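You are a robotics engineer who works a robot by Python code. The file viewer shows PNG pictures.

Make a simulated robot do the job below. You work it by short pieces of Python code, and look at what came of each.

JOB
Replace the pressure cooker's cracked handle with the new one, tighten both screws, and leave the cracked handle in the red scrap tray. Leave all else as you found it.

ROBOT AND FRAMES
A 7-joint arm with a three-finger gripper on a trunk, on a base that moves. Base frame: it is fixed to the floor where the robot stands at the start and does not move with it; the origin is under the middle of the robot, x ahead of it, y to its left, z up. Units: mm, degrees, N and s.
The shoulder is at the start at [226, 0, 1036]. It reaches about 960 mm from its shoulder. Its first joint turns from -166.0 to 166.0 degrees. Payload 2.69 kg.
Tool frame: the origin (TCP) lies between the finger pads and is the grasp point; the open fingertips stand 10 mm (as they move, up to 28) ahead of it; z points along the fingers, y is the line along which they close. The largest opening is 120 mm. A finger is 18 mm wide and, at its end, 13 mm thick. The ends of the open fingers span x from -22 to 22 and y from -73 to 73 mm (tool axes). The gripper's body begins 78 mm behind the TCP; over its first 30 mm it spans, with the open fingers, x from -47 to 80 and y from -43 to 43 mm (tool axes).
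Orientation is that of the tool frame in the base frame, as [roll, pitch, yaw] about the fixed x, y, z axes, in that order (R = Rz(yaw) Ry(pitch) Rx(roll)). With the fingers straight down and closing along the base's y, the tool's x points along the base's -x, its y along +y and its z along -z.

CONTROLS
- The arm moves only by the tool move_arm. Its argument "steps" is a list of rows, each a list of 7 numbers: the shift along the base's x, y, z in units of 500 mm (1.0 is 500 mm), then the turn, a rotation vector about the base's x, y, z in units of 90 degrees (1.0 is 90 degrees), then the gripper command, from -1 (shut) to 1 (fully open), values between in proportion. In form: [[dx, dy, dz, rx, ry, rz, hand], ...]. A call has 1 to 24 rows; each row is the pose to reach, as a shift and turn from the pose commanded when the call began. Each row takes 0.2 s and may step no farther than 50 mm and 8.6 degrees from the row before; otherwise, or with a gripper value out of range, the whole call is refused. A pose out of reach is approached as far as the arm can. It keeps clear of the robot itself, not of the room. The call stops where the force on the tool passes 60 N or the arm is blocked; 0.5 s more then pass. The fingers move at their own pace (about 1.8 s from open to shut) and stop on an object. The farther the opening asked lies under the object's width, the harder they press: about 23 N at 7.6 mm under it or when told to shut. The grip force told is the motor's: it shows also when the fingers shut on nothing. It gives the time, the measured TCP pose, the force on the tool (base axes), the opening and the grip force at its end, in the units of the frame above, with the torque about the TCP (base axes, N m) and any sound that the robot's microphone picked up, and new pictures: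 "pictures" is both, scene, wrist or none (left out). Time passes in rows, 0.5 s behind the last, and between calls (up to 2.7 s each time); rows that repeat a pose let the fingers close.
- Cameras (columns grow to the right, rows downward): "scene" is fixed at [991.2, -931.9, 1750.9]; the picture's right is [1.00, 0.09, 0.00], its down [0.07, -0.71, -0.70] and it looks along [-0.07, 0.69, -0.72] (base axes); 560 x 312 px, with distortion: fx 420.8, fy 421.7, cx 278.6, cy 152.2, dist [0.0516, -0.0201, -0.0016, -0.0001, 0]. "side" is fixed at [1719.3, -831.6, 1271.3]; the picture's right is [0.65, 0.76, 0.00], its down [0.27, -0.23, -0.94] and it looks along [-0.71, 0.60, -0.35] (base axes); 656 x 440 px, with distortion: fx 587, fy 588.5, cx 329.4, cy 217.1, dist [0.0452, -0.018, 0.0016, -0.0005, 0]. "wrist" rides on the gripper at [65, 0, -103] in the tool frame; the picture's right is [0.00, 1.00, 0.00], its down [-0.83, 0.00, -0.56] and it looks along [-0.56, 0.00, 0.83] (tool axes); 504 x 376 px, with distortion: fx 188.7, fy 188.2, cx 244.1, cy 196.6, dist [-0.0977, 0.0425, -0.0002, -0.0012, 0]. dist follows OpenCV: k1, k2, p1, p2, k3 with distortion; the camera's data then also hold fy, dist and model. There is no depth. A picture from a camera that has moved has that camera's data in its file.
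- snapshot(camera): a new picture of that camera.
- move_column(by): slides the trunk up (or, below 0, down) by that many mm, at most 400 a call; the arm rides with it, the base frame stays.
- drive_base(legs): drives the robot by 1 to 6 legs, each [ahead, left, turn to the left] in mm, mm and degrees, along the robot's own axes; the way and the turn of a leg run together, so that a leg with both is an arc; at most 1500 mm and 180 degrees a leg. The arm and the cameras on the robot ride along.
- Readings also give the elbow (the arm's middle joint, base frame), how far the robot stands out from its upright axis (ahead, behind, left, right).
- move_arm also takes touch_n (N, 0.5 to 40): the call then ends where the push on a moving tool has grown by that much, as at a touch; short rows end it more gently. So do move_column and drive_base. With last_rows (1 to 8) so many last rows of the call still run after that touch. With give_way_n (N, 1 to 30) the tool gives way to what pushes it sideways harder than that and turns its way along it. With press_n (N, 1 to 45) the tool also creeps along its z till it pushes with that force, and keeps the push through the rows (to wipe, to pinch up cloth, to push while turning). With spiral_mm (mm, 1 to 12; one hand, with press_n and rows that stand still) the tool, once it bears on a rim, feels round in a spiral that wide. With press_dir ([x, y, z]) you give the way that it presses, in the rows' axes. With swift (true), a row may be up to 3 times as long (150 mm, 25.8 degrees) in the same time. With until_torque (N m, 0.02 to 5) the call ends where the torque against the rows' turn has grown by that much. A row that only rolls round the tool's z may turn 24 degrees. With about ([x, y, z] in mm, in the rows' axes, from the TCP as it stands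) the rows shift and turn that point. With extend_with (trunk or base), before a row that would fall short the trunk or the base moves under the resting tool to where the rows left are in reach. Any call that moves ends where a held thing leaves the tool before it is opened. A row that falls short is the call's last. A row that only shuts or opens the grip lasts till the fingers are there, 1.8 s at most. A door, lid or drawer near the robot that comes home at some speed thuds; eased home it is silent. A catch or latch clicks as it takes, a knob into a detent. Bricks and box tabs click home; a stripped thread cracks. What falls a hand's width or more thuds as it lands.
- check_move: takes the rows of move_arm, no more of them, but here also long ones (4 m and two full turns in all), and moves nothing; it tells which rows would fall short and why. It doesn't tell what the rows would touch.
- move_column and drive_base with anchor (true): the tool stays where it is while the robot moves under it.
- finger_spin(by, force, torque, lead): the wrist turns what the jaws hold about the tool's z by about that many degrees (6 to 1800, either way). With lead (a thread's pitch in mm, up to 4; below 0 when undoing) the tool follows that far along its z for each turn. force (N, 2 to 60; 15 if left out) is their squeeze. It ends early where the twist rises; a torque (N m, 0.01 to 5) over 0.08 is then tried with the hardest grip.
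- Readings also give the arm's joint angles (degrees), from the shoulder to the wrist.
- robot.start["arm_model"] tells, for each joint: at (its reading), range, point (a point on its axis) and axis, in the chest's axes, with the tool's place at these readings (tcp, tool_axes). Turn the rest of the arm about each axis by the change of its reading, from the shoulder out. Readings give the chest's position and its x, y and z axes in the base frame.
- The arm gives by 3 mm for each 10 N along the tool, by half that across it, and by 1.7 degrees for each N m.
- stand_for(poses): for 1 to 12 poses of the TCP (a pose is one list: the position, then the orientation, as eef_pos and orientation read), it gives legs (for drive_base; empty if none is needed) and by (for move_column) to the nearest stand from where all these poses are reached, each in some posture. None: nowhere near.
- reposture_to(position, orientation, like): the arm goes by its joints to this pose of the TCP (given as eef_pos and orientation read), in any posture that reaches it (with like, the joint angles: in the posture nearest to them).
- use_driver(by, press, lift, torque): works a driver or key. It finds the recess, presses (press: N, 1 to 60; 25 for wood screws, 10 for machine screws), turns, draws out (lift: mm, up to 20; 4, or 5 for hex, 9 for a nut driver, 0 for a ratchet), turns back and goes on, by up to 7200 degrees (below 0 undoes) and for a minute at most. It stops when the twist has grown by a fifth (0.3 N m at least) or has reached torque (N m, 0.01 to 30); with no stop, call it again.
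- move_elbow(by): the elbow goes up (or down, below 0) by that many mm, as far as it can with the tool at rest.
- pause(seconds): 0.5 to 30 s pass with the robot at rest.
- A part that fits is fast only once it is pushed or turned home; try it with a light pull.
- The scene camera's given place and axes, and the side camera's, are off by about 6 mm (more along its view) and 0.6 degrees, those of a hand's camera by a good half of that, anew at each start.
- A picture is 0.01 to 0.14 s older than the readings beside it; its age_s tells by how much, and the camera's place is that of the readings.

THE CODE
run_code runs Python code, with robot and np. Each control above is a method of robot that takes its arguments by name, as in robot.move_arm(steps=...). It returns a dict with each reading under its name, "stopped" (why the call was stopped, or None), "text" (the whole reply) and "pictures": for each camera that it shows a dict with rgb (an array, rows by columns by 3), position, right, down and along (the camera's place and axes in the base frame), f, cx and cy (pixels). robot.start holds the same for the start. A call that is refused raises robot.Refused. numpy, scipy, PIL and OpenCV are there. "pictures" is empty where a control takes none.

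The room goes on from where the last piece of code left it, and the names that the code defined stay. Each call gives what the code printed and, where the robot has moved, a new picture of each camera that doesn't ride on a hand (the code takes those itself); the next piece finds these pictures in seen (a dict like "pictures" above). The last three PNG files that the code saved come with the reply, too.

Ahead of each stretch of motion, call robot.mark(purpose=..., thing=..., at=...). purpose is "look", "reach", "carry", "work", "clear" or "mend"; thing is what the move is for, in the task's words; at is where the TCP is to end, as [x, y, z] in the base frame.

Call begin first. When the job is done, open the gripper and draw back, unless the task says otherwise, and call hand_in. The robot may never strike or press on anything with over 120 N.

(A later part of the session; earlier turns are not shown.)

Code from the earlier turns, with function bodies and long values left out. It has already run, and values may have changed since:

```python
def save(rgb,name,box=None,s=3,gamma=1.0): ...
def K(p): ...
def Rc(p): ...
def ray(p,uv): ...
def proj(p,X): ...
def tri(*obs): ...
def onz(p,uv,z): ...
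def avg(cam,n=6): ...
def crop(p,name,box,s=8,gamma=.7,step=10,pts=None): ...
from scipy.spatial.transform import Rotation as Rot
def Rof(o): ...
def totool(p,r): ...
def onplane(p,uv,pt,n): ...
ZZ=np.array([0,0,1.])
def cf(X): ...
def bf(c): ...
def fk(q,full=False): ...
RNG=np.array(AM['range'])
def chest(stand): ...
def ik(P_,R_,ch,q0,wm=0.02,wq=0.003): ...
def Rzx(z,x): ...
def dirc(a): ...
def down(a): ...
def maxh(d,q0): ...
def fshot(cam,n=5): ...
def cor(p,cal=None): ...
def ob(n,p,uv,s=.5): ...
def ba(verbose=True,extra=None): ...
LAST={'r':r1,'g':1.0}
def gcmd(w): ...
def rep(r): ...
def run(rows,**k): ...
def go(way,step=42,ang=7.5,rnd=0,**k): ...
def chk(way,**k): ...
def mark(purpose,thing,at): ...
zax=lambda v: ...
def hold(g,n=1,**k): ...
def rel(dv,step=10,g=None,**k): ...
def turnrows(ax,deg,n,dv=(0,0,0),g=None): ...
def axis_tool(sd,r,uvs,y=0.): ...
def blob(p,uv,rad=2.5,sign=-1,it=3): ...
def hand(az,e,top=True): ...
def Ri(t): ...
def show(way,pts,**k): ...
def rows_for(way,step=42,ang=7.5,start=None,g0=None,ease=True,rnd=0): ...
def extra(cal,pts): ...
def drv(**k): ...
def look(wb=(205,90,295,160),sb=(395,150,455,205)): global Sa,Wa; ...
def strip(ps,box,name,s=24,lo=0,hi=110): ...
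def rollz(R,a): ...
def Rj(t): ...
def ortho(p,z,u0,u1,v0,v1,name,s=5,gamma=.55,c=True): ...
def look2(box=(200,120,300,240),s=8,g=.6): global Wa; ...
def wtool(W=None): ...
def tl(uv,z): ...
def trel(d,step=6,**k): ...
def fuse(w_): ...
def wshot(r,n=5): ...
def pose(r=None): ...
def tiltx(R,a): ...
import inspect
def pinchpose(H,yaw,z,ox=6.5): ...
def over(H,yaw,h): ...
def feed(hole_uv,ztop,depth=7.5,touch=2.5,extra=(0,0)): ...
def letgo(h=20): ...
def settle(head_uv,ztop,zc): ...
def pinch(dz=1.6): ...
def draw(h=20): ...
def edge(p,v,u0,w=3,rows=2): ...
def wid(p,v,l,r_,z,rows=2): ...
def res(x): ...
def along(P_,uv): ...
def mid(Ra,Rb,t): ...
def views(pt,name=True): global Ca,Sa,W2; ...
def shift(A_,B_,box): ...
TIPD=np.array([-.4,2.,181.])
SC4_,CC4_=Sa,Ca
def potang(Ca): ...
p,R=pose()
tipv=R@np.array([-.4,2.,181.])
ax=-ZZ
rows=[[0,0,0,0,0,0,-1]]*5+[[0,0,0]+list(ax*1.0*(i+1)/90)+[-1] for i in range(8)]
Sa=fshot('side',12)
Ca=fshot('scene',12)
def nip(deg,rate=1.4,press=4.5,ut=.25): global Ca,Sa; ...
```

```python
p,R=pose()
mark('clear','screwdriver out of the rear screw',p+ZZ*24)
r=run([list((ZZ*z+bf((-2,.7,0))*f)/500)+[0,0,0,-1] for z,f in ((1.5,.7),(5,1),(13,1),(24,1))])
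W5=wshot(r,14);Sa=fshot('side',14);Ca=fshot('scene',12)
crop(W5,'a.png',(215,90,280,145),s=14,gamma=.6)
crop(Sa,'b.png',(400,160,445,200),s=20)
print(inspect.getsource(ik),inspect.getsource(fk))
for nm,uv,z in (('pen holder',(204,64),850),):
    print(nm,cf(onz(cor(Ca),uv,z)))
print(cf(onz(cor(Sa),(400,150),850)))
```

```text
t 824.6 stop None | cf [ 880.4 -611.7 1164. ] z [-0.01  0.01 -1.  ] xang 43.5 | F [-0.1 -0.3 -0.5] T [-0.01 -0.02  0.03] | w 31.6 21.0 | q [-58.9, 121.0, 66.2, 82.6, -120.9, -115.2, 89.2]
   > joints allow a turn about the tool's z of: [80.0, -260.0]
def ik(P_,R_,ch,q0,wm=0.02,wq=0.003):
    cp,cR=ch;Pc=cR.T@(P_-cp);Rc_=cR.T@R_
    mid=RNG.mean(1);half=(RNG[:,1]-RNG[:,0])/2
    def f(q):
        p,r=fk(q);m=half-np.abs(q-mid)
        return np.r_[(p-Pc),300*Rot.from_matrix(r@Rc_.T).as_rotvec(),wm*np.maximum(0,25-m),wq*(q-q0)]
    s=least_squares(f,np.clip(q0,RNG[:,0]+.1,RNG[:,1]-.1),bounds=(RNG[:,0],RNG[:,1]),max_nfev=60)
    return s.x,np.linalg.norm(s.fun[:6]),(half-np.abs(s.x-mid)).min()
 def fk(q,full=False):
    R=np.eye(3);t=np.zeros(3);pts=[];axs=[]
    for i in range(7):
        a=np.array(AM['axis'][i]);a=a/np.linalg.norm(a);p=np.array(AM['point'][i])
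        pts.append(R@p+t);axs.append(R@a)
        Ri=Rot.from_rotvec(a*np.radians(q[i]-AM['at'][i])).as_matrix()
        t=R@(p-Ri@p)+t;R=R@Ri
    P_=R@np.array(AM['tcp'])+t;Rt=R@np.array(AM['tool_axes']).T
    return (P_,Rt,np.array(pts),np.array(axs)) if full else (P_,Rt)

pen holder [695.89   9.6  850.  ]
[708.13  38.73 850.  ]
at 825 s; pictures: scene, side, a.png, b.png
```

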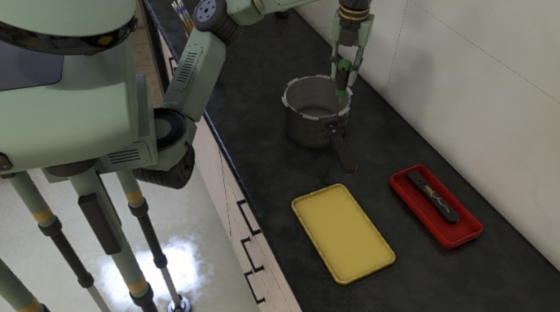

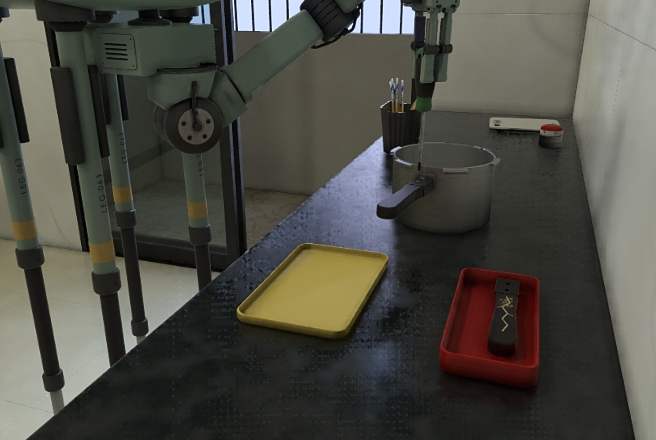

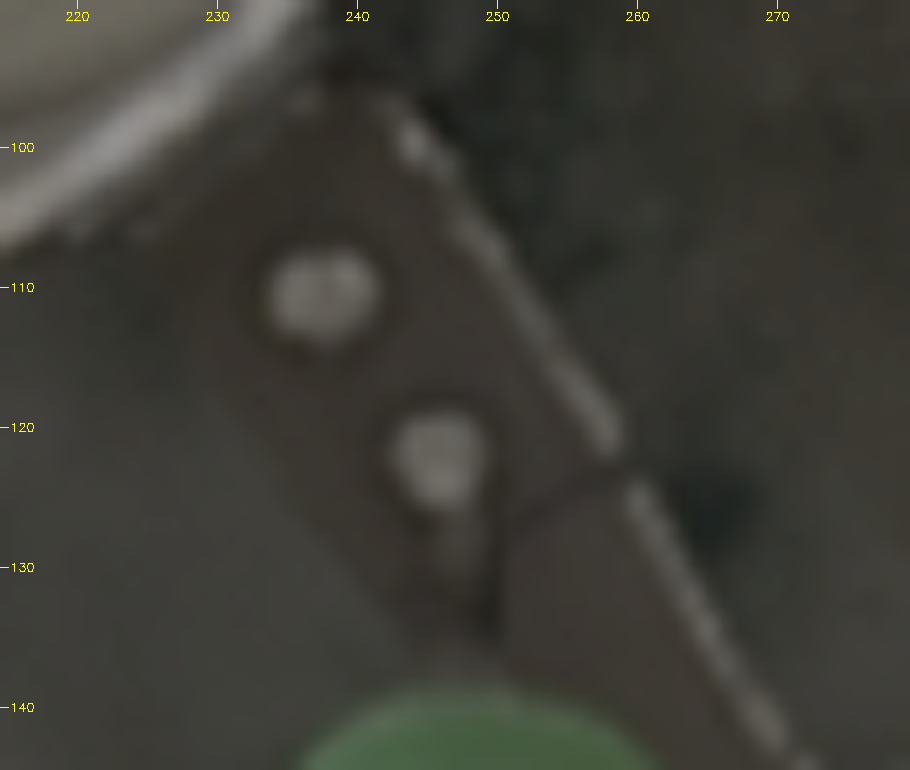

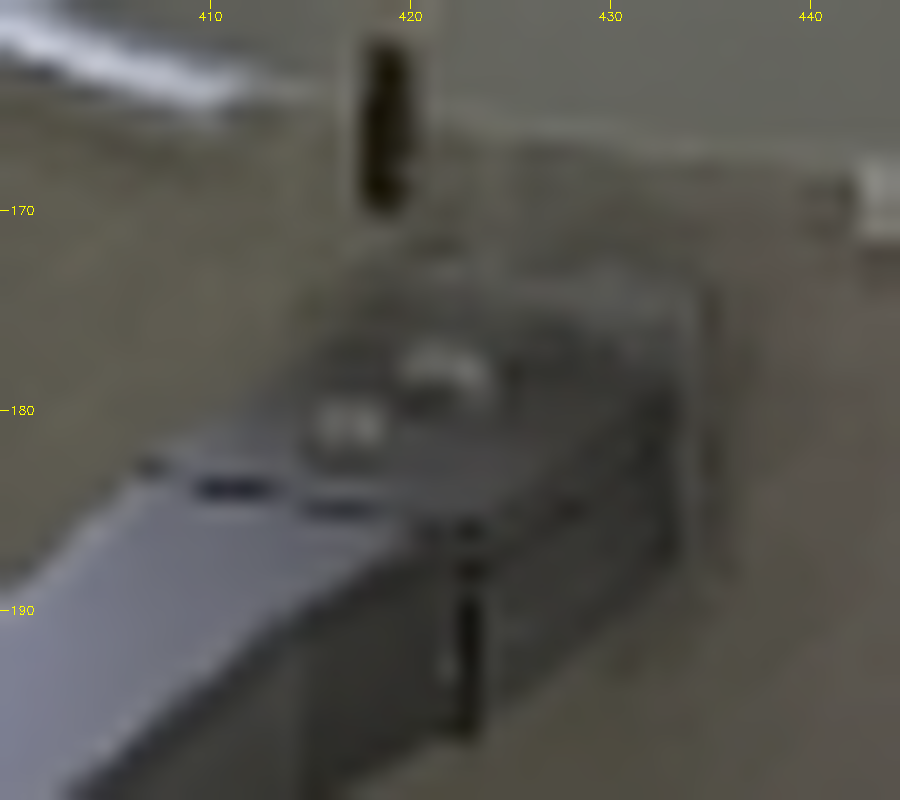

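```python
r=LAST['r'];print([k for k in r.keys()])
cp=np.array(r['chest position']);cR=np.array(r['chest axes']).T
q0=np.array(r['joint angles'],float);print(RNG)
P_,R_,pts_,ax_=fk(q0,True);print(cf(cp+cR@P_),[cf(cp+cR@x).round(0) for x in pts_])
def sim(way,q0=q0,**k):
    p,R=pose();q=q0.copy()
    for w in rows_for(way,**k):
        pp=p+np.array(w[:3])*500;RR=Rot.from_rotvec(np.array(w[3:6])*np.pi/2).as_matrix()@R
        q,e,m=ik(pp,RR,(cp,cR),q)
        _,_,pts_,_=fk(q,True);J=[cf(cp+cR@x).round(0) for x in pts_]
        print(cf(pp).round(0),'tip',cf(pp+RR@TIPD).round(0),'q',q.round(0),'e',round(e,1),'m',round(m),'elb',J[3],'wr',J[5])
for az in (-83,):
    RL=hand(az,11);T=bf((737,-761,915))
    way=[(bf((840,-690,1165)),mid(pose()[1],RL,.15),-1),(bf((750,-755,1020)),mid(pose()[1],RL,.8),-1),(T,RL,-1)]
    chk(way,rnd=1);sim(way,rnd=1)
```

```text
['stopped', 'text', 't', 'eef_pos', 'orientation', 'ft_force', 'wrist_torque', 'grip_width', 'grip_force', 'joint angles', 'elbow', "joints allow a turn about the tool's z of", 'trunk travel left (down, up)', 'robot x, y, heading', 'stands out', 'chest position', 'chest axes', 'pictures']
[[-164.  164.]
 [ -66.  124.]
 [-147.  147.]
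 [   2.  147.]
 [-164.  164.]
 [-115.  115.]
 [-172.  172.]]
[ 882.07 -610.91 1164.22] [array([ 422., -604., 1138.]), array([ 422., -604., 1038.]), array([ 483., -534., 1094.]), array([ 645., -399., 1236.]), array([ 734., -450., 1299.]), array([ 885., -614., 1400.]), array([ 884., -613., 1330.])]
would fall short: row 14, 15, 16, 17, 18, 19, 20 (row 14: joint 4 at its end (1 is at the shoulder); short by 9.0 mm and 4.0 degrees; another posture of the arm reaches the last pose; with extend_with the robot looks for a place from which the rows are in reach)
[ 871. -630. 1165.] tip [ 878. -633.  984.] q [ -60.  121.   64.   87. -121. -113.   88.] e 0.0 m 2 elb [ 642. -395. 1235.] wr [ 864. -629. 1400.]
[ 858. -654. 1165.] tip [ 879. -664.  985.] q [ -60.  119.   59.   93. -120. -110.   88.] e 0.0 m 5 elb [ 642. -388. 1228.] wr [ 833. -644. 1398.]
[ 845. -678. 1163.] tip [ 879. -696.  986.] q [ -60.  117.   55.   99. -118. -106.   88.] e 0.0 m 7 elb [ 644. -383. 1219.] wr [ 802. -657. 1393.]
[ 835. -692. 1156.] tip [ 882. -719.  983.] q [ -61.  114.   52.  105. -115. -103.   89.] e 0.0 m 10 elb [ 645. -372. 1205.] wr [ 776. -660. 1381.]
[ 828. -699. 1145.] tip [ 885. -736.  977.] q [ -63.  111.   50.  111. -112. -100.   91.] e 0.0 m 13 elb [ 643. -358. 1186.] wr [ 754. -653. 1364.]
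[ 820. -704. 1133.] tip [ 887. -752.  972.] q [ -64.  107.   48.  117. -110.  -96.   94.] e 0.0 m 17 elb [ 640. -345. 1164.] wr [ 734. -645. 1344.]
[ 813. -709. 1122.] tip [ 887. -769.  968.] q [ -66.  103.   46.  122. -107.  -93.   98.] e 0.0 m 21 elb [ 638. -332. 1140.] wr [ 716. -635. 1323.]
[ 806. -715. 1110.] tip [ 886. -786.  964.] q [ -67.   98.   46.  127. -104.  -89.  101.] e 0.0 m 20 elb [ 635. -321. 1114.] wr [ 700. -625. 1300.]
[ 798. -720. 1098.] tip [ 883. -803.  962.] q [ -69.   93.   45.  132. -101.  -86.  106.] e 0.0 m 15 elb [ 631. -312. 1085.] wr [ 687. -614. 1276.]
[ 791. -725. 1086.] tip [ 878. -821.  960.] q [-70.  88.  45. 137. -98. -83. 111.] e 0.0 m 10 elb [ 626. -305. 1053.] wr [ 677. -603. 1252.]
[ 784. -731. 1075.] tip [ 871. -838.  958.] q [-71.  83.  46. 140. -95. -80. 117.] e 0.0 m 7 elb [ 619. -301. 1019.] wr [ 669. -593. 1227.]
[ 777. -736. 1063.] tip [ 862. -855.  957.] q [-73.  77.  47. 144. -93. -77. 124.] e 0.0 m 3 elb [ 610. -300.  982.] wr [ 663. -583. 1201.]
[ 769. -741. 1051.] tip [ 852. -871.  956.] q [-74.  71.  49. 146. -91. -74. 132.] e 0.0 m 1 elb [ 599. -302.  944.] wr [ 660. -574. 1176.]
[ 762. -746. 1039.] tip [ 839. -887.  955.] q [ -91.   90.   64.  147. -102.  -43.  147.] e 5.4 m 0 elb [ 510. -253. 1053.] wr [ 666. -564. 1153.]
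[ 755. -751. 1026.] tip [ 825. -901.  952.] q [ -98.  102.   73.  147. -120.  -24.  172.] e 10.7 m 0 elb [ 472. -256. 1122.] wr [ 675. -555. 1128.]
[ 749. -755. 1008.] tip [ 810. -913.  943.] q [ -92.   76.   73.  147. -104.  -43.  172.] e 12.0 m 0 elb [ 507. -261.  959.] wr [ 682. -547. 1095.]
[ 745. -757.  983.] tip [ 796. -922.  928.] q [-73.  41.  54. 147. -90. -78. 172.] e 28.0 m 0 elb [ 563. -393.  780.] wr [ 687. -554. 1080.]
[ 742. -759.  955.] tip [ 781. -929.  909.] q [-93. 116. 104. 146. -43.  22. 130.] e 0.0 m 1 elb [ 499. -285. 1190.] wr [ 689. -537. 1015.]
[ 739. -760.  931.] tip [ 765. -935.  893.] q [-92. 104. 107. 143. -16.  22. 115.] e 0.0 m 4 elb [ 506. -260. 1113.] wr [ 703. -533.  980.]
[ 737. -761.  915.] tip [ 757. -938.  880.] q [-91. 100. 110. 141.  -9.  24. 114.] e 0.0 m 6 elb [ 511. -257. 1086.] wr [ 709. -532.  960.]
at 825 s; pictures: scene, side
```

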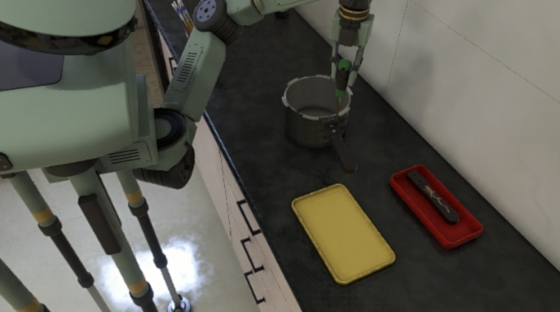

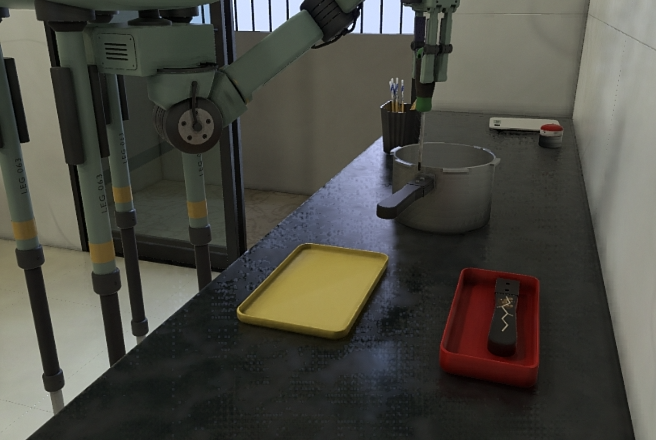

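```python
qg=np.array([-91,100,110,141,-9,24,114.])
for az in (-91,-86,-80):
    for z,e in ((889,11),(930,14),(1000,22)):
        RL=hand(az,e);T=bf((743-78*np.cos(np.radians(az)),-761,z))
        q,er,m=ik(T,RL,(cp,cR),qg);_,_,pts_,_=fk(q,True);J=[cf(cp+cR@x).round(0) for x in pts_]
        print(az,z,q.round(0),round(er,1),round(m,1),'elb',J[3],'wr',J[5],'tip',cf(T+RL@TIPD).round(0))
RL=hand(-85,14);T=bf((736,-761,935));qe,er,m=ik(T,RL,(cp,cR),qg)
for t in np.linspace(0,1,13):
    q=q0+(qe-q0)*t;P_,R_,pts_,_=fk(q,True);P_=cp+cR@P_;R_=cR@R_;J=[cf(cp+cR@x).round(0) for x in pts_]
    print(cf(P_).round(0),'tip',cf(P_+R_@TIPD).round(0),'x',cf(R_[:,0]).round(2),'elb',J[3],'wr',J[5])
```

```text
-91 889 [-85.  99. 113. 133.  -6.  33. 115.] 0.0 13.7 elb [ 547. -267. 1079.] wr [ 748. -530.  934.] tip [ 739. -939.  854.]
-91 930 [-88. 100. 104. 136.   2.  33. 100.] 0.0 11.4 elb [ 531. -264. 1093.] wr [ 748. -533.  987.] tip [ 739. -936.  886.]
-91 1000 [-90. 102.  85. 136.  18.  38.  69.] 0.0 11.0 elb [ 519. -264. 1115.] wr [ 748. -543. 1088.] tip [ 739. -929.  932.]
-86 889 [-88.  98. 114. 138.  -6.  27. 116.] 0.0 9.2 elb [ 527. -259. 1073.] wr [ 721. -530.  934.] tip [ 748. -938.  854.]
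-86 930 [-91. 100. 104. 140.   2.  27. 100.] 0.0 6.9 elb [ 512. -258. 1094.] wr [ 722. -533.  987.] tip [ 748. -936.  886.]
-86 1000 [-93. 102.  85. 140.  21.  32.  64.] 0.0 6.6 elb [ 500. -260. 1119.] wr [ 722. -543. 1088.] tip [ 747. -928.  932.]
-80 889 [-93.  96. 114. 143.  -7.  19. 118.] 0.0 4.0 elb [ 502. -252. 1062.] wr [ 689. -533.  934.] tip [ 758. -936.  854.]
-80 930 [-94. 101. 105. 146.  -0.  19. 102.] 0.0 1.5 elb [ 492. -254. 1096.] wr [ 690. -536.  987.] tip [ 758. -934.  886.]
-80 1000 [-97. 104.  83. 146.  25.  25.  58.] 0.0 1.3 elb [ 477. -257. 1126.] wr [ 692. -546. 1088.] tip [ 757. -926.  932.]
[ 882. -611. 1164.] tip [ 881. -611.  983.] x [ 0.73  0.69 -0.  ] elb [ 645. -399. 1236.] wr [ 885. -614. 1400.]
[ 934. -596. 1129.] tip [ 969. -590.  952.] x [0.68 0.72 0.16] elb [ 640. -383. 1225.] wr [ 891. -605. 1361.]
[ 982. -578. 1103.] tip [1051. -566.  936.] x [0.64 0.7  0.32] elb [ 633. -368. 1214.] wr [ 893. -596. 1321.]
[1022. -564. 1085.] tip [1122. -550.  935.] x [0.6  0.65 0.47] elb [ 625. -354. 1203.] wr [ 892. -586. 1280.]
[1051. -559. 1072.] tip [1178. -549.  943.] x [0.56 0.57 0.6 ] elb [ 616. -340. 1192.] wr [ 887. -575. 1240.]
[1068. -566. 1062.] tip [1214. -568.  955.] x [0.53 0.45 0.72] elb [ 606. -327. 1180.] wr [ 877. -565. 1201.]
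[1069. -584. 1051.] tip [1227. -608.  966.] x [0.49 0.33 0.81] elb [ 594. -314. 1169.] wr [ 864. -555. 1163.]
[1054. -613. 1038.] tip [1214. -666.  969.] x [0.44 0.2  0.88] elb [ 582. -302. 1157.] wr [ 847. -547. 1126.]
[1022. -649. 1020.] tip [1171. -734.  965.] x [0.38 0.07 0.92] elb [ 569. -291. 1145.] wr [ 826. -540. 1093.]
[ 971. -686. 1000.] tip [1100. -804.  952.] x [ 0.31 -0.05  0.95] elb [ 554. -281. 1133.] wr [ 802. -535. 1062.]
[ 905. -721.  978.] tip [1002. -866.  934.] x [ 0.22 -0.14  0.97] elb [ 539. -272. 1120.] wr [ 775. -532. 1035.]
[ 825. -747.  956.] tip [ 883. -913.  913.] x [ 0.12 -0.21  0.97] elb [ 524. -264. 1108.] wr [ 747. -532. 1011.]
[ 736. -761.  935.] tip [ 749. -936.  891.] x [ 0.02 -0.24  0.97] elb [ 507. -257. 1096.] wr [ 716. -533.  992.]
at 825 s; pictures: none, as the robot has not moved
```

```python
def wp(W,az,e,roll=0):
    Rr=rollz(hand(az,e),roll);return (bf(W)+Rr[:,2]*236,Rr,-1)
RL=hand(-86,13)
way=[wp((850,-740,1385),5,78,-20),wp((800,-760,1260),-15,48),wp((755,-680,1135),-38,24),wp((730,-575,1070),-70,17),(bf((738,-761,935)),RL,-1)]
rows=rows_for(way,rnd=1,step=46,ang=8);print(len(rows))
chk(way,rnd=1,step=46,ang=8) if len(rows)<=24 else None
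sim(way,rnd=1,step=46,ang=8)
```

```text
21
would fall short: row 18, 19, 20, 21 (row 18: joint 7 at its end (1 is at the shoulder); short by 15.0 mm and 4.0 degrees; another posture of the arm reaches the last pose; with extend_with the robot looks for a place from which the rows are in reach)
[ 885. -640. 1162.] tip [ 891. -639.  981.] q [ -56.  121.   66.   84. -120. -113.   89.] e 0.0 m 2 elb [ 654. -410. 1237.] wr [ 878. -644. 1397.]
[ 890. -678. 1159.] tip [ 910. -676.  979.] q [ -52.  120.   65.   86. -115. -111.   91.] e 0.0 m 4 elb [ 669. -426. 1233.] wr [ 866. -684. 1393.]
[ 897. -716. 1154.] tip [ 930. -714.  976.] q [ -48.  119.   64.   88. -111. -109.   93.] e 0.0 m 5 elb [ 685. -443. 1227.] wr [ 854. -721. 1386.]
[ 905. -740. 1146.] tip [ 952. -739.  972.] q [ -45.  118.   64.   91. -105. -107.   95.] e 0.0 m 6 elb [ 696. -451. 1218.] wr [ 843. -743. 1373.]
[ 913. -753. 1136.] tip [ 975. -755.  966.] q [ -44.  115.   63.   95. -100. -105.   99.] e 0.0 m 9 elb [ 703. -450. 1207.] wr [ 832. -753. 1357.]
[ 921. -763. 1125.] tip [ 997. -769.  961.] q [ -44.  113.   63.   99.  -94. -102.  103.] e 0.0 m 11 elb [ 709. -447. 1192.] wr [ 822. -758. 1339.]
[ 930. -773. 1114.] tip [1019. -785.  957.] q [ -44.  110.   62.  102.  -89. -100.  107.] e 0.0 m 14 elb [ 716. -443. 1176.] wr [ 814. -761. 1319.]
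[ 938. -784. 1103.] tip [1038. -802.  954.] q [-44. 107.  62. 106. -83. -97. 111.] e 0.0 m 17 elb [ 722. -439. 1158.] wr [ 807. -762. 1297.]
[ 946. -793. 1092.] tip [1056. -820.  951.] q [-44. 103.  62. 109. -77. -94. 116.] e 0.0 m 21 elb [ 726. -435. 1137.] wr [ 801. -761. 1275.]
[ 948. -800. 1081.] tip [1067. -839.  950.] q [-46.  99.  62. 114. -71. -90. 120.] e 0.0 m 25 elb [ 727. -425. 1113.] wr [ 792. -753. 1252.]
[ 944. -804. 1071.] tip [1070. -860.  952.] q [-49.  95.  63. 120. -66. -84. 122.] e 0.0 m 27 elb [ 721. -405. 1088.] wr [ 780. -735. 1224.]
[ 938. -807. 1060.] tip [1067. -879.  956.] q [-52.  91.  64. 125. -61. -78. 125.] e 0.0 m 22 elb [ 710. -386. 1059.] wr [ 768. -716. 1195.]
[ 931. -810. 1049.] tip [1062. -898.  960.] q [-56.  86.  66. 129. -56. -71. 128.] e 0.0 m 18 elb [ 697. -369. 1027.] wr [ 760. -698. 1165.]
[ 919. -810. 1039.] tip [1048. -914.  965.] q [-60.  81.  68. 133. -52. -64. 133.] e 0.0 m 14 elb [ 678. -352.  994.] wr [ 750. -678. 1135.]
[ 897. -807. 1030.] tip [1012. -928.  961.] q [-65.  77.  69. 136. -58. -57. 142.] e 0.0 m 11 elb [ 653. -333.  972.] wr [ 745. -650. 1119.]
[ 869. -801. 1021.] tip [ 968. -938.  957.] q [-73.  83.  74. 138. -66. -42. 148.] e 0.0 m 9 elb [ 614. -299. 1002.] wr [ 738. -624. 1104.]
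[ 841. -794. 1012.] tip [ 922. -945.  953.] q [-82. 103.  85. 140. -76. -14. 152.] e 0.0 m 7 elb [ 564. -282. 1121.] wr [ 733. -600. 1089.]
[ 813. -787.  999.] tip [ 874. -949.  945.] q [-86. 114.  92. 140. -31.   6. 110.] e 0.0 m 7 elb [ 538. -292. 1181.] wr [ 730. -578. 1069.]
[ 783. -778.  977.] tip [ 824. -947.  928.] q [-89. 105.  95. 141.   2.  14.  87.] e 0.0 m 6 elb [ 527. -269. 1126.] wr [ 727. -558. 1040.]
[ 756. -768.  952.] tip [ 776. -942.  909.] q [-90.  99.  99. 140.   6.  23.  91.] e 0.0 m 7 elb [ 517. -259. 1090.] wr [ 728. -541. 1008.]
[ 738. -761.  935.] tip [ 748. -937.  894.] q [-92.  97. 102. 140.   8.  27.  94.] e 0.0 m 7 elb [ 507. -254. 1073.] wr [ 722. -532.  988.]
at 825 s; pictures: scene, side
```

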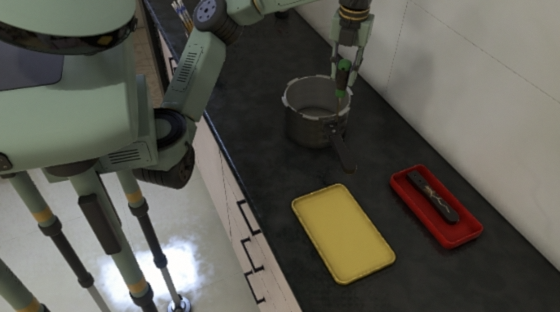

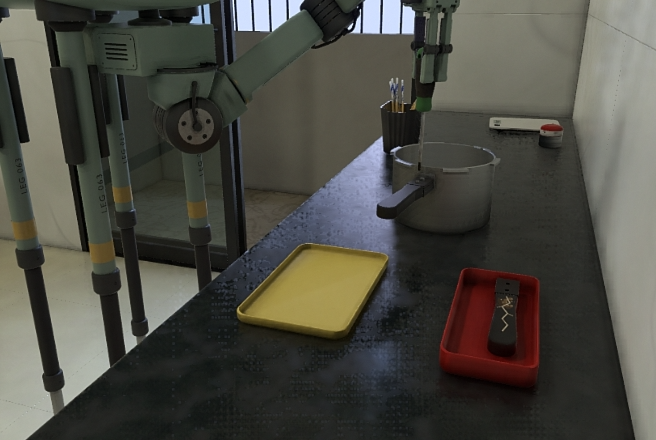

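```python
def test(way,**k):
    rows=rows_for(way,rnd=1,step=47,ang=8.2)
    if len(rows)>24: rows=rows_for(way,rnd=1,step=60,ang=10.5)
    return len(rows),robot.check_move(steps=[[float(x) for x in w] for w in rows])['text'][:170]
for e3,z3,e4,z4,azf in ((14,1080,6,1010,-86),(8,1060,4,1000,-86),(14,1080,6,1010,-91),(20,1100,10,1030,-91),(6,1040,0,990,-91),(30,1150,24,1090,-91)):
    way=[wp((850,-740,1385),5,78,-20),wp((800,-770,1250),-12,45),wp((760,-690,z3),-35,e3),wp((740,-575,z4),-70,e4),(bf((740,-761,935)),hand(azf,12),-1),(bf((740,-761,889)),hand(azf,11),-1)]
    print(e3,z3,e4,z4,azf,test(way))
for seed in ([-90,110,110,138,140,-35,-30],[-90,120,110,138,120,-45,-10]):
    q,er,m=ik(bf((738,-761,889)),hand(-86,11),(cp,cR),np.array(seed,float));_,_,pts_,_=fk(q,True);J=[cf(cp+cR@x).round(0) for x in pts_];print(q.round(0),er,m,J[3])
```

```text
14 1080 6 1010 -86 (22, 'every row is in reach')
8 1060 4 1000 -86 (23, 'every row is in reach')
14 1080 6 1010 -91 (23, 'every row is in reach')
20 1100 10 1030 -91 (22, 'every row is in reach')
6 1040 0 990 -91 (24, 'every row is in reach')
30 1150 24 1090 -91 (22, 'would fall short: row 17, 18, 19, 20, 21, 22 (row 17: joint 7 at its end (1 is at the shoulder); short by 12.0 mm and 3.0 degrees; another posture of the arm reaches the ')
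[-82. 110. 121. 138. 145. -32. -37.] 0.0017158285458593525 9.32770768150479 [ 559. -287. 1146.]
[-82. 111. 121. 138. 144. -32. -36.] 0.0017456999029110132 9.327659955711397 [ 560. -288. 1148.]
at 825 s; pictures: scene, side
```

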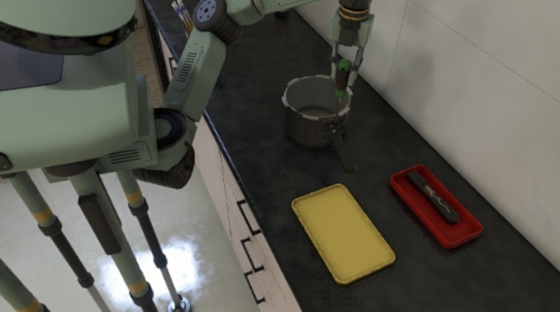

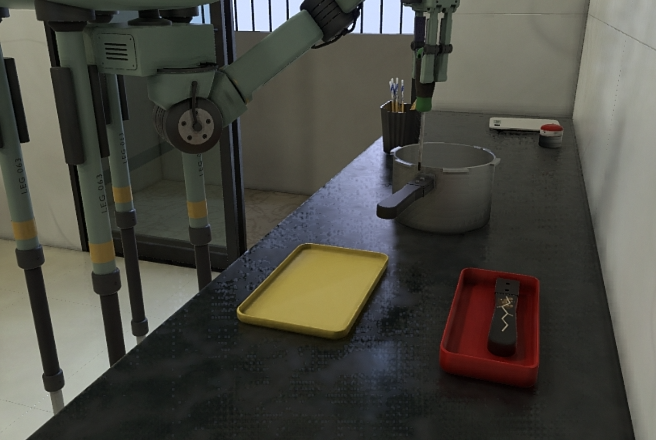

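```python
hs1,e1=tri((cor(Sa),(421.6,178.2)),(cor(W5),(237.5,110.6)));hs2,e2=tri((cor(Sa),(417,180.8)),(cor(W5),(245.7,122.2)));print(cf(hs1),cf(hs2),e1,e2)
ortho(Ca,960,790,950,-780,-560,'a.png',s=4);ortho(Ca,980,780,1030,-590,-350,'b.png',s=3.5)
PC=np.array([908.,-470]);HA=np.array([882.,-575]);HB=np.array([843.,-745])
def clear(way,**k):
    p,R=pose();out=[]
    for w in rows_for(way,step=15,ang=2.6,rnd=0):
        pp=p+np.array(w[:3])*500;RR=Rot.from_rotvec(np.array(w[3:6])*np.pi/2).as_matrix()@R
        sph=[(z,4) for z in range(95,185,15)]+[(z,17) for z in range(30,95,15)]+[(z,40) for z in range(-70,20,15)]+[(z,62) for z in (-85,-100,-115)]+[(z,48) for z in range(-130,-220,-15)]+[(-236,65)]
        m=[1e3]*4
        for z,rad in sph:
            c=cf(pp+RR[:,2]*z)
            t=np.clip((c[:2]-HA)@(HB-HA)/((HB-HA)@(HB-HA)),0,1);dh=max(0,np.linalg.norm(c[:2]-HA-t*(HB-HA))-17);m[0]=min(m[0],np.hypot(dh,max(0,c[2]-964,940-c[2]))-rad)
            m[1]=min(m[1],np.hypot(max(0,np.linalg.norm(c[:2]-PC)-106),max(0,c[2]-981))-rad)
            m[2]=min(m[2],1183-c[0]-rad)
            if 975<c[0]<1095 and -1000<c[1]<-748: m[3]=min(m[3],c[2]-rad-880)
        out.append(m)
    o=np.array(out);print('min clearance handle/pot/wall/red',o.min(0).round(0),o.argmin(0),len(o))
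RL=hand(-88,12)
way=[wp((850,-740,1390),5,78,-20),wp((800,-770,1260),-12,45),wp((755,-690,1095),-35,14),wp((732,-580,1030),-72,7),(bf((740,-761,935)),RL,-1)]
clear(way);print(test(way+[(bf((740,-761,889)),hand(-88,11),-1)]))
clear(way+[(bf((740,-761,889)),hand(-88,11),-1)])
```

```text
[ 880.84 -589.01  962.7 ] [ 876.93 -609.35  963.4 ] [0.2, 0.2] [0.2, 0.2]
min clearance handle/pot/wall/red [ 3. 15. 91. 89.] [53 64 34 27] 65
(23, 'every row is in reach')
min clearance handle/pot/wall/red [ 3. 15. 91. 89.] [53 67 34 27] 68
at 825 s; pictures: scene, side, a.png, b.png
```

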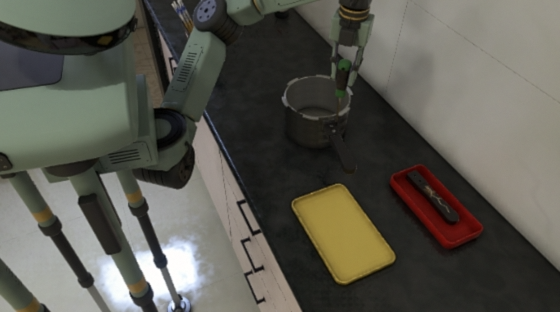

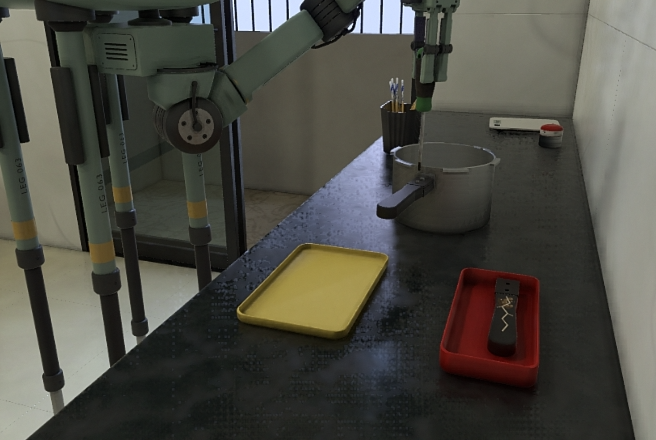

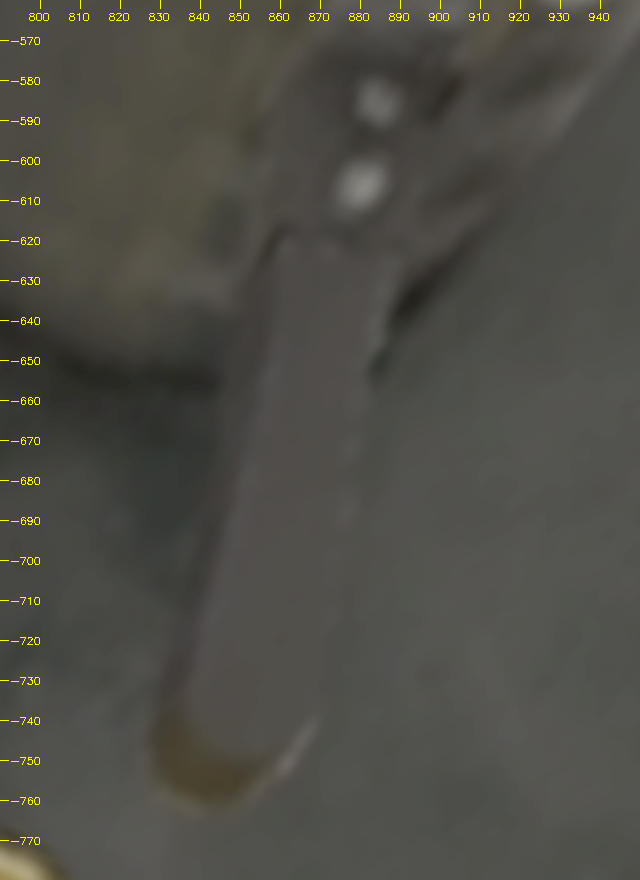

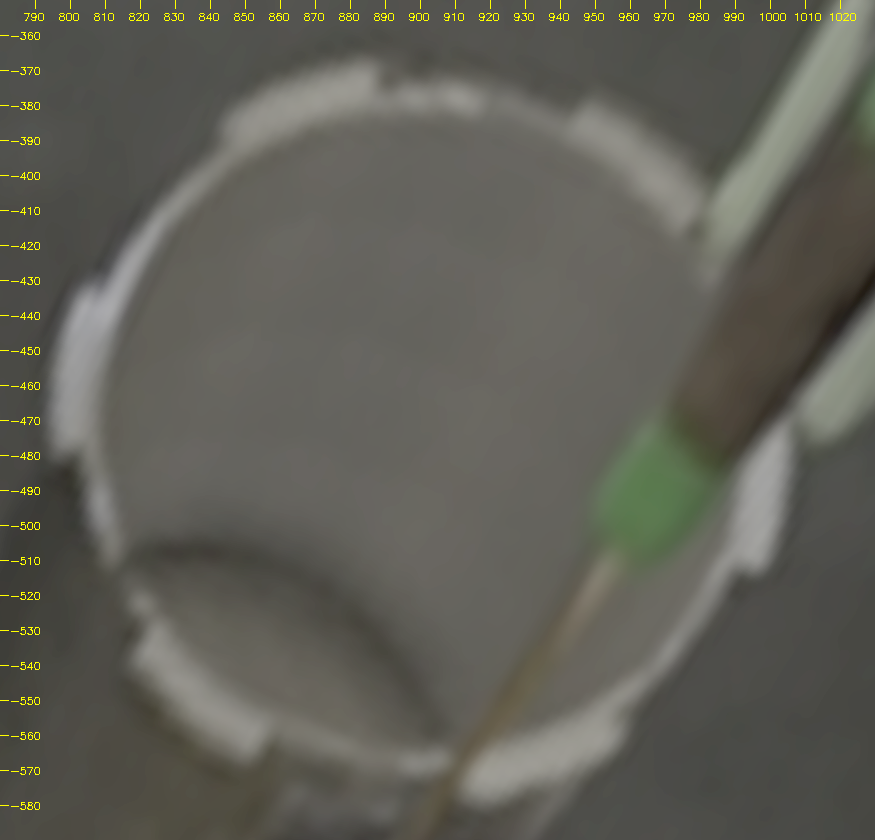

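```python
PC=np.array([900.,-473]);HB=np.array([852.,-738])
AZ=-84;FIN=bf((737,-760,889));RF=hand(AZ,11)
for z3,z4,z5 in ((1120,1065,975),(1110,1055,965)):
    way=[wp((850,-740,1390),5,78,-20),wp((800,-770,1270),-12,45),wp((755,-690,z3),-35,13),wp((728,-585,z4),-70,6),(bf((745,-763,z5)),hand(-82,9),-1),(bf((737,-760,925)),RF,-1)]
    clear(way+[(FIN,RF,-1)]);print(test(way+[(FIN,RF,-1)]),test(way))
```

```text
min clearance handle/pot/wall/red [26. 25. 90. 97.] [ 1 67 34 21] 70
(23, 'every row is in reach') (23, 'every row is in reach')
min clearance handle/pot/wall/red [26. 25. 90. 97.] [ 1 66 34 21] 69
(23, 'every row is in reach') (22, 'every row is in reach')
at 825 s; pictures: scene, side
```

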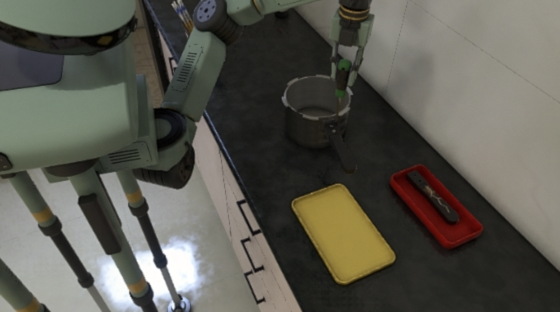

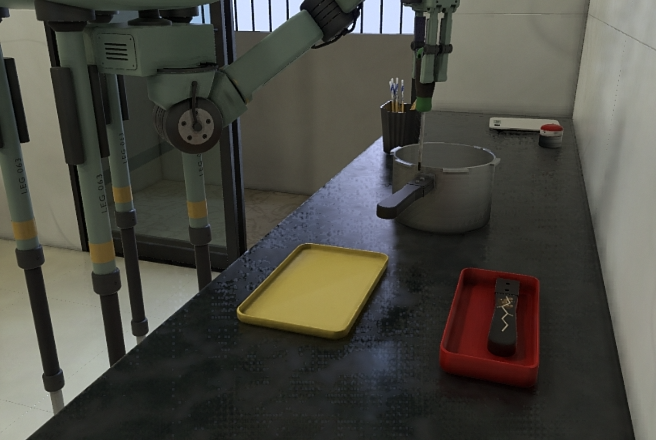

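```python
way=[wp((850,-740,1390),5,78,-20),wp((800,-770,1270),-12,45),wp((755,-690,1120),-35,13),wp((728,-585,1065),-70,6),(bf((743,-762,975)),hand(-82,9),-1)]
t=test(way);print(t)
if t[1].startswith('every'):
    mark('carry','screwdriver back to the yellow tray',FIN)
    r=go(way,rnd=1,step=47,ang=8.2)
    print(cf(np.array(r['elbow'])))
    Wa=wshot(r);save(Wa['rgb'],'a.png',s=2,gamma=.7)
    Ca=fshot('scene');save(Ca['rgb'],'b.png',(150,20,450,300),s=4,gamma=.7)
    Sa=fshot('side');save(Sa['rgb'],'c.png',(180,50,520,360),s=3,gamma=.7)
```

```text
(21, 'every row is in reach')
t 829.3 stop None | cf [ 739.7 -761.9  974.8] z [ 0.14 -0.98 -0.16] xang -80.7 | F [ 0.5  0.4 -0.8] T [0.05 0.03 0.02] | w 31.6 21.9 | q [-92.2, 111.4, 103.6, 143.0, -33.5, 28.1, 127.7]
   > joints allow a turn about the tool's z of: [140.0, -10.0]
[ 502.06 -276.12 1162.6 ]
at 829 s; pictures: scene, side, a.png, b.png, c.png
```

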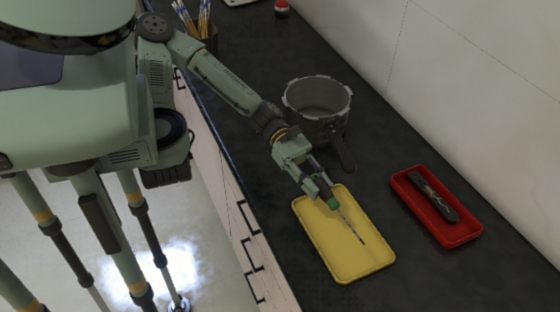

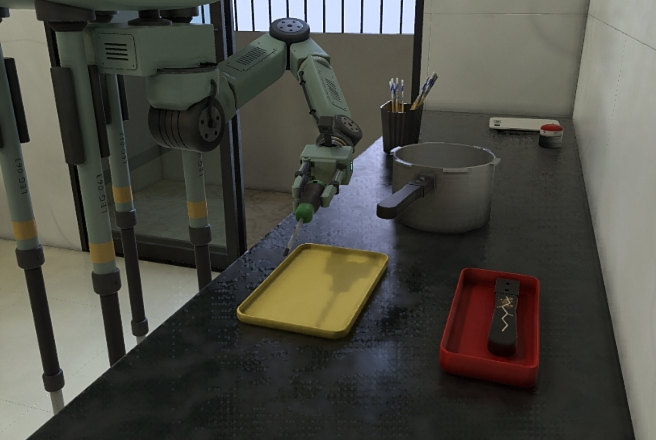

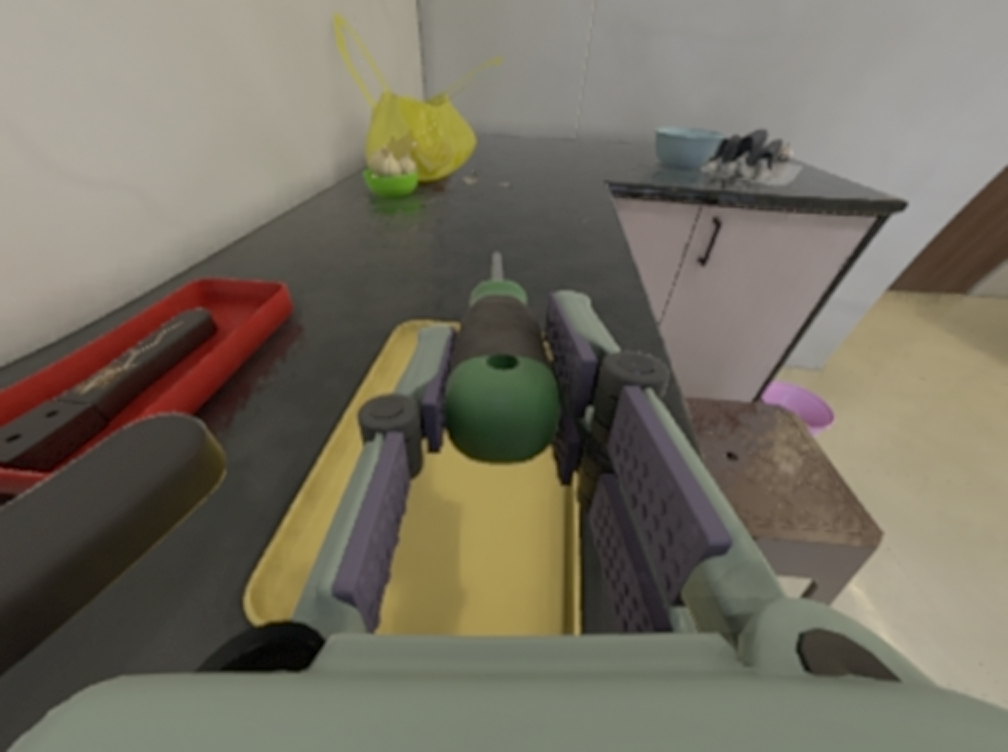

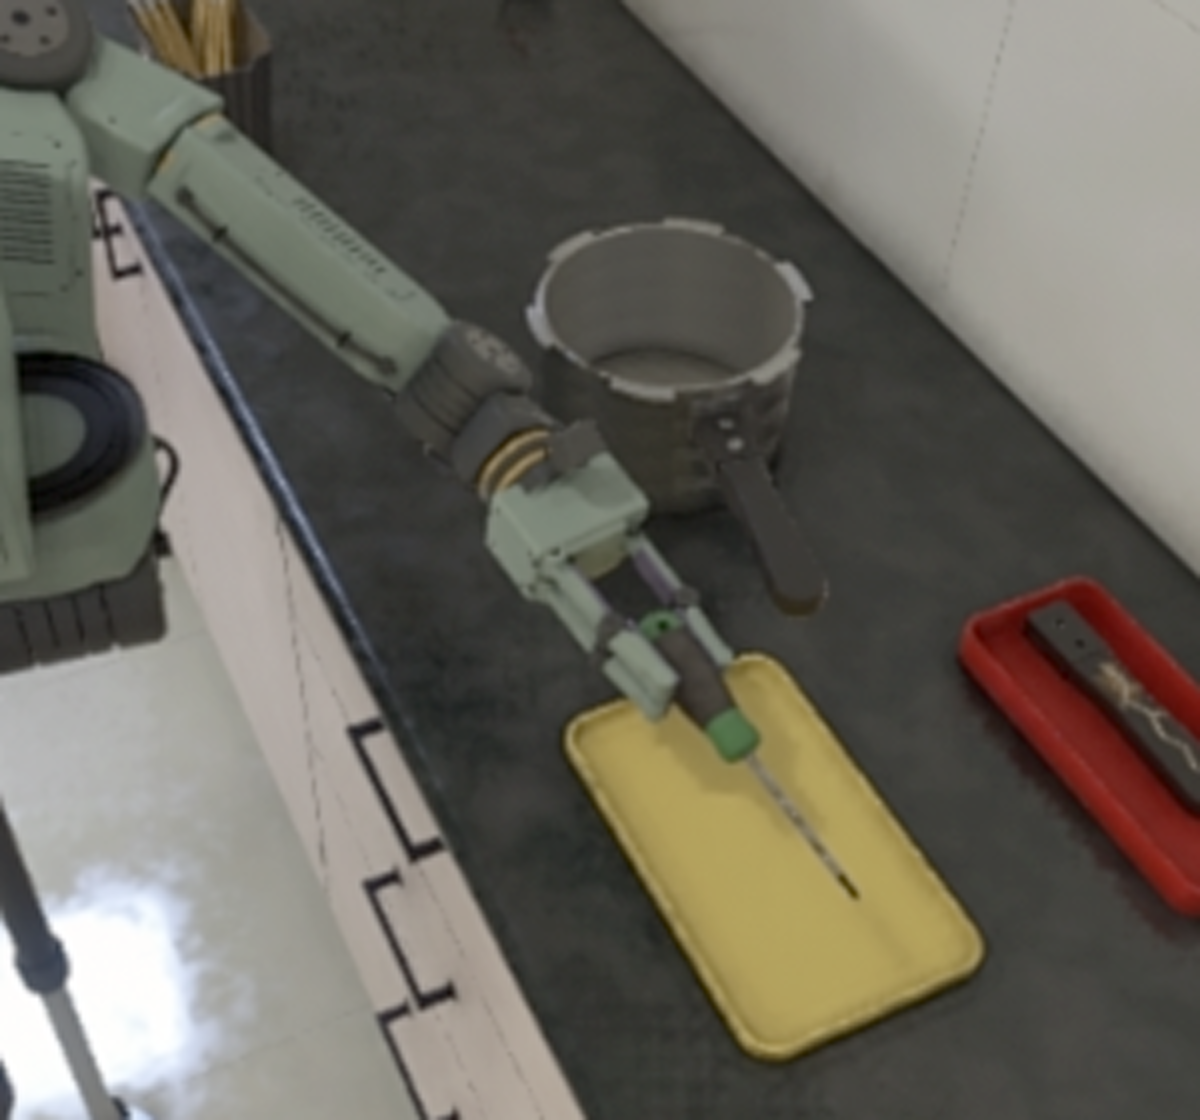

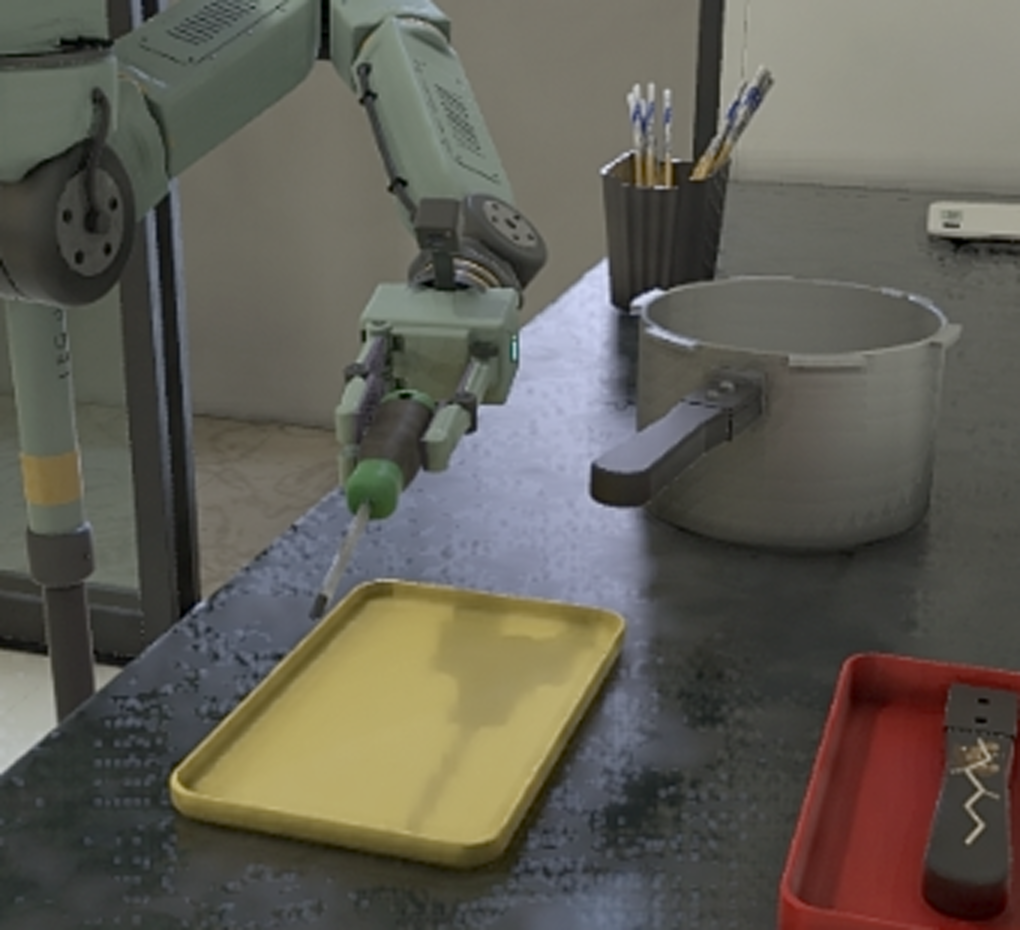

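```python
RF=hand(-87,10.2);FIN=bf((741,-760,887))
way=[(bf((741,-760,930)),RF,-1),(bf((741,-760,899)),RF,-1)]
t=test(way+[(FIN,RF,-1)]);print(t)
if t[1].startswith('every'):
    r=go(way,step=30)
    r=run([[0,0,-z/500,0,0,0,-1] for z in (3,6,8,10,11.5,13,14.5)],touch_n=1.8)
    print(cf(np.array(r['elbow'])))
    Sa=fshot('side');save(Sa['rgb'],'c.png',(230,150,420,350),s=5,gamma=.7)
    Ca=fshot('scene');save(Ca['rgb'],'b.png',(230,100,410,295),s=5,gamma=.7)
```

```text
(3, 'every row is in reach')
t 830.6 stop None | cf [ 743.8 -759.7  899.3] z [ 0.05 -0.98 -0.17] xang -88.3 | F [-0.2  0.2 -0.7] T [0.06 0.01 0.07] | w 31.6 22.1 | q [-84.1, 105.8, 116.4, 136.0, -24.6, 31.8, 132.0]
   > joints allow a turn about the tool's z of: [120.0, -50.0]
t 832.5 stop stopped in row 7: the force on the tool changed by as much as was asked; the commanded pose now lies on the row's line, as far along as the tool got | cf [ 745.3 -759.   887.7] z [ 0.05 -0.98 -0.17] xang -87.0 | F [-0.   0.4 -0.7] T [-0.02 -0.01 -0.01] | w 31.6 21.7 | q [-83.7, 104.6, 117.7, 135.3, -23.5, 31.7, 132.2]
   > joints allow a turn about the tool's z of: [120.0, -70.0]
   > stopped in row 7: the force on the tool changed by as much as was asked; the commanded pose now lies on the row's line, as far along as the tool got
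[ 551.05 -275.59 1115.  ]
at 832 s; pictures: scene, side, c.png, b.png
```

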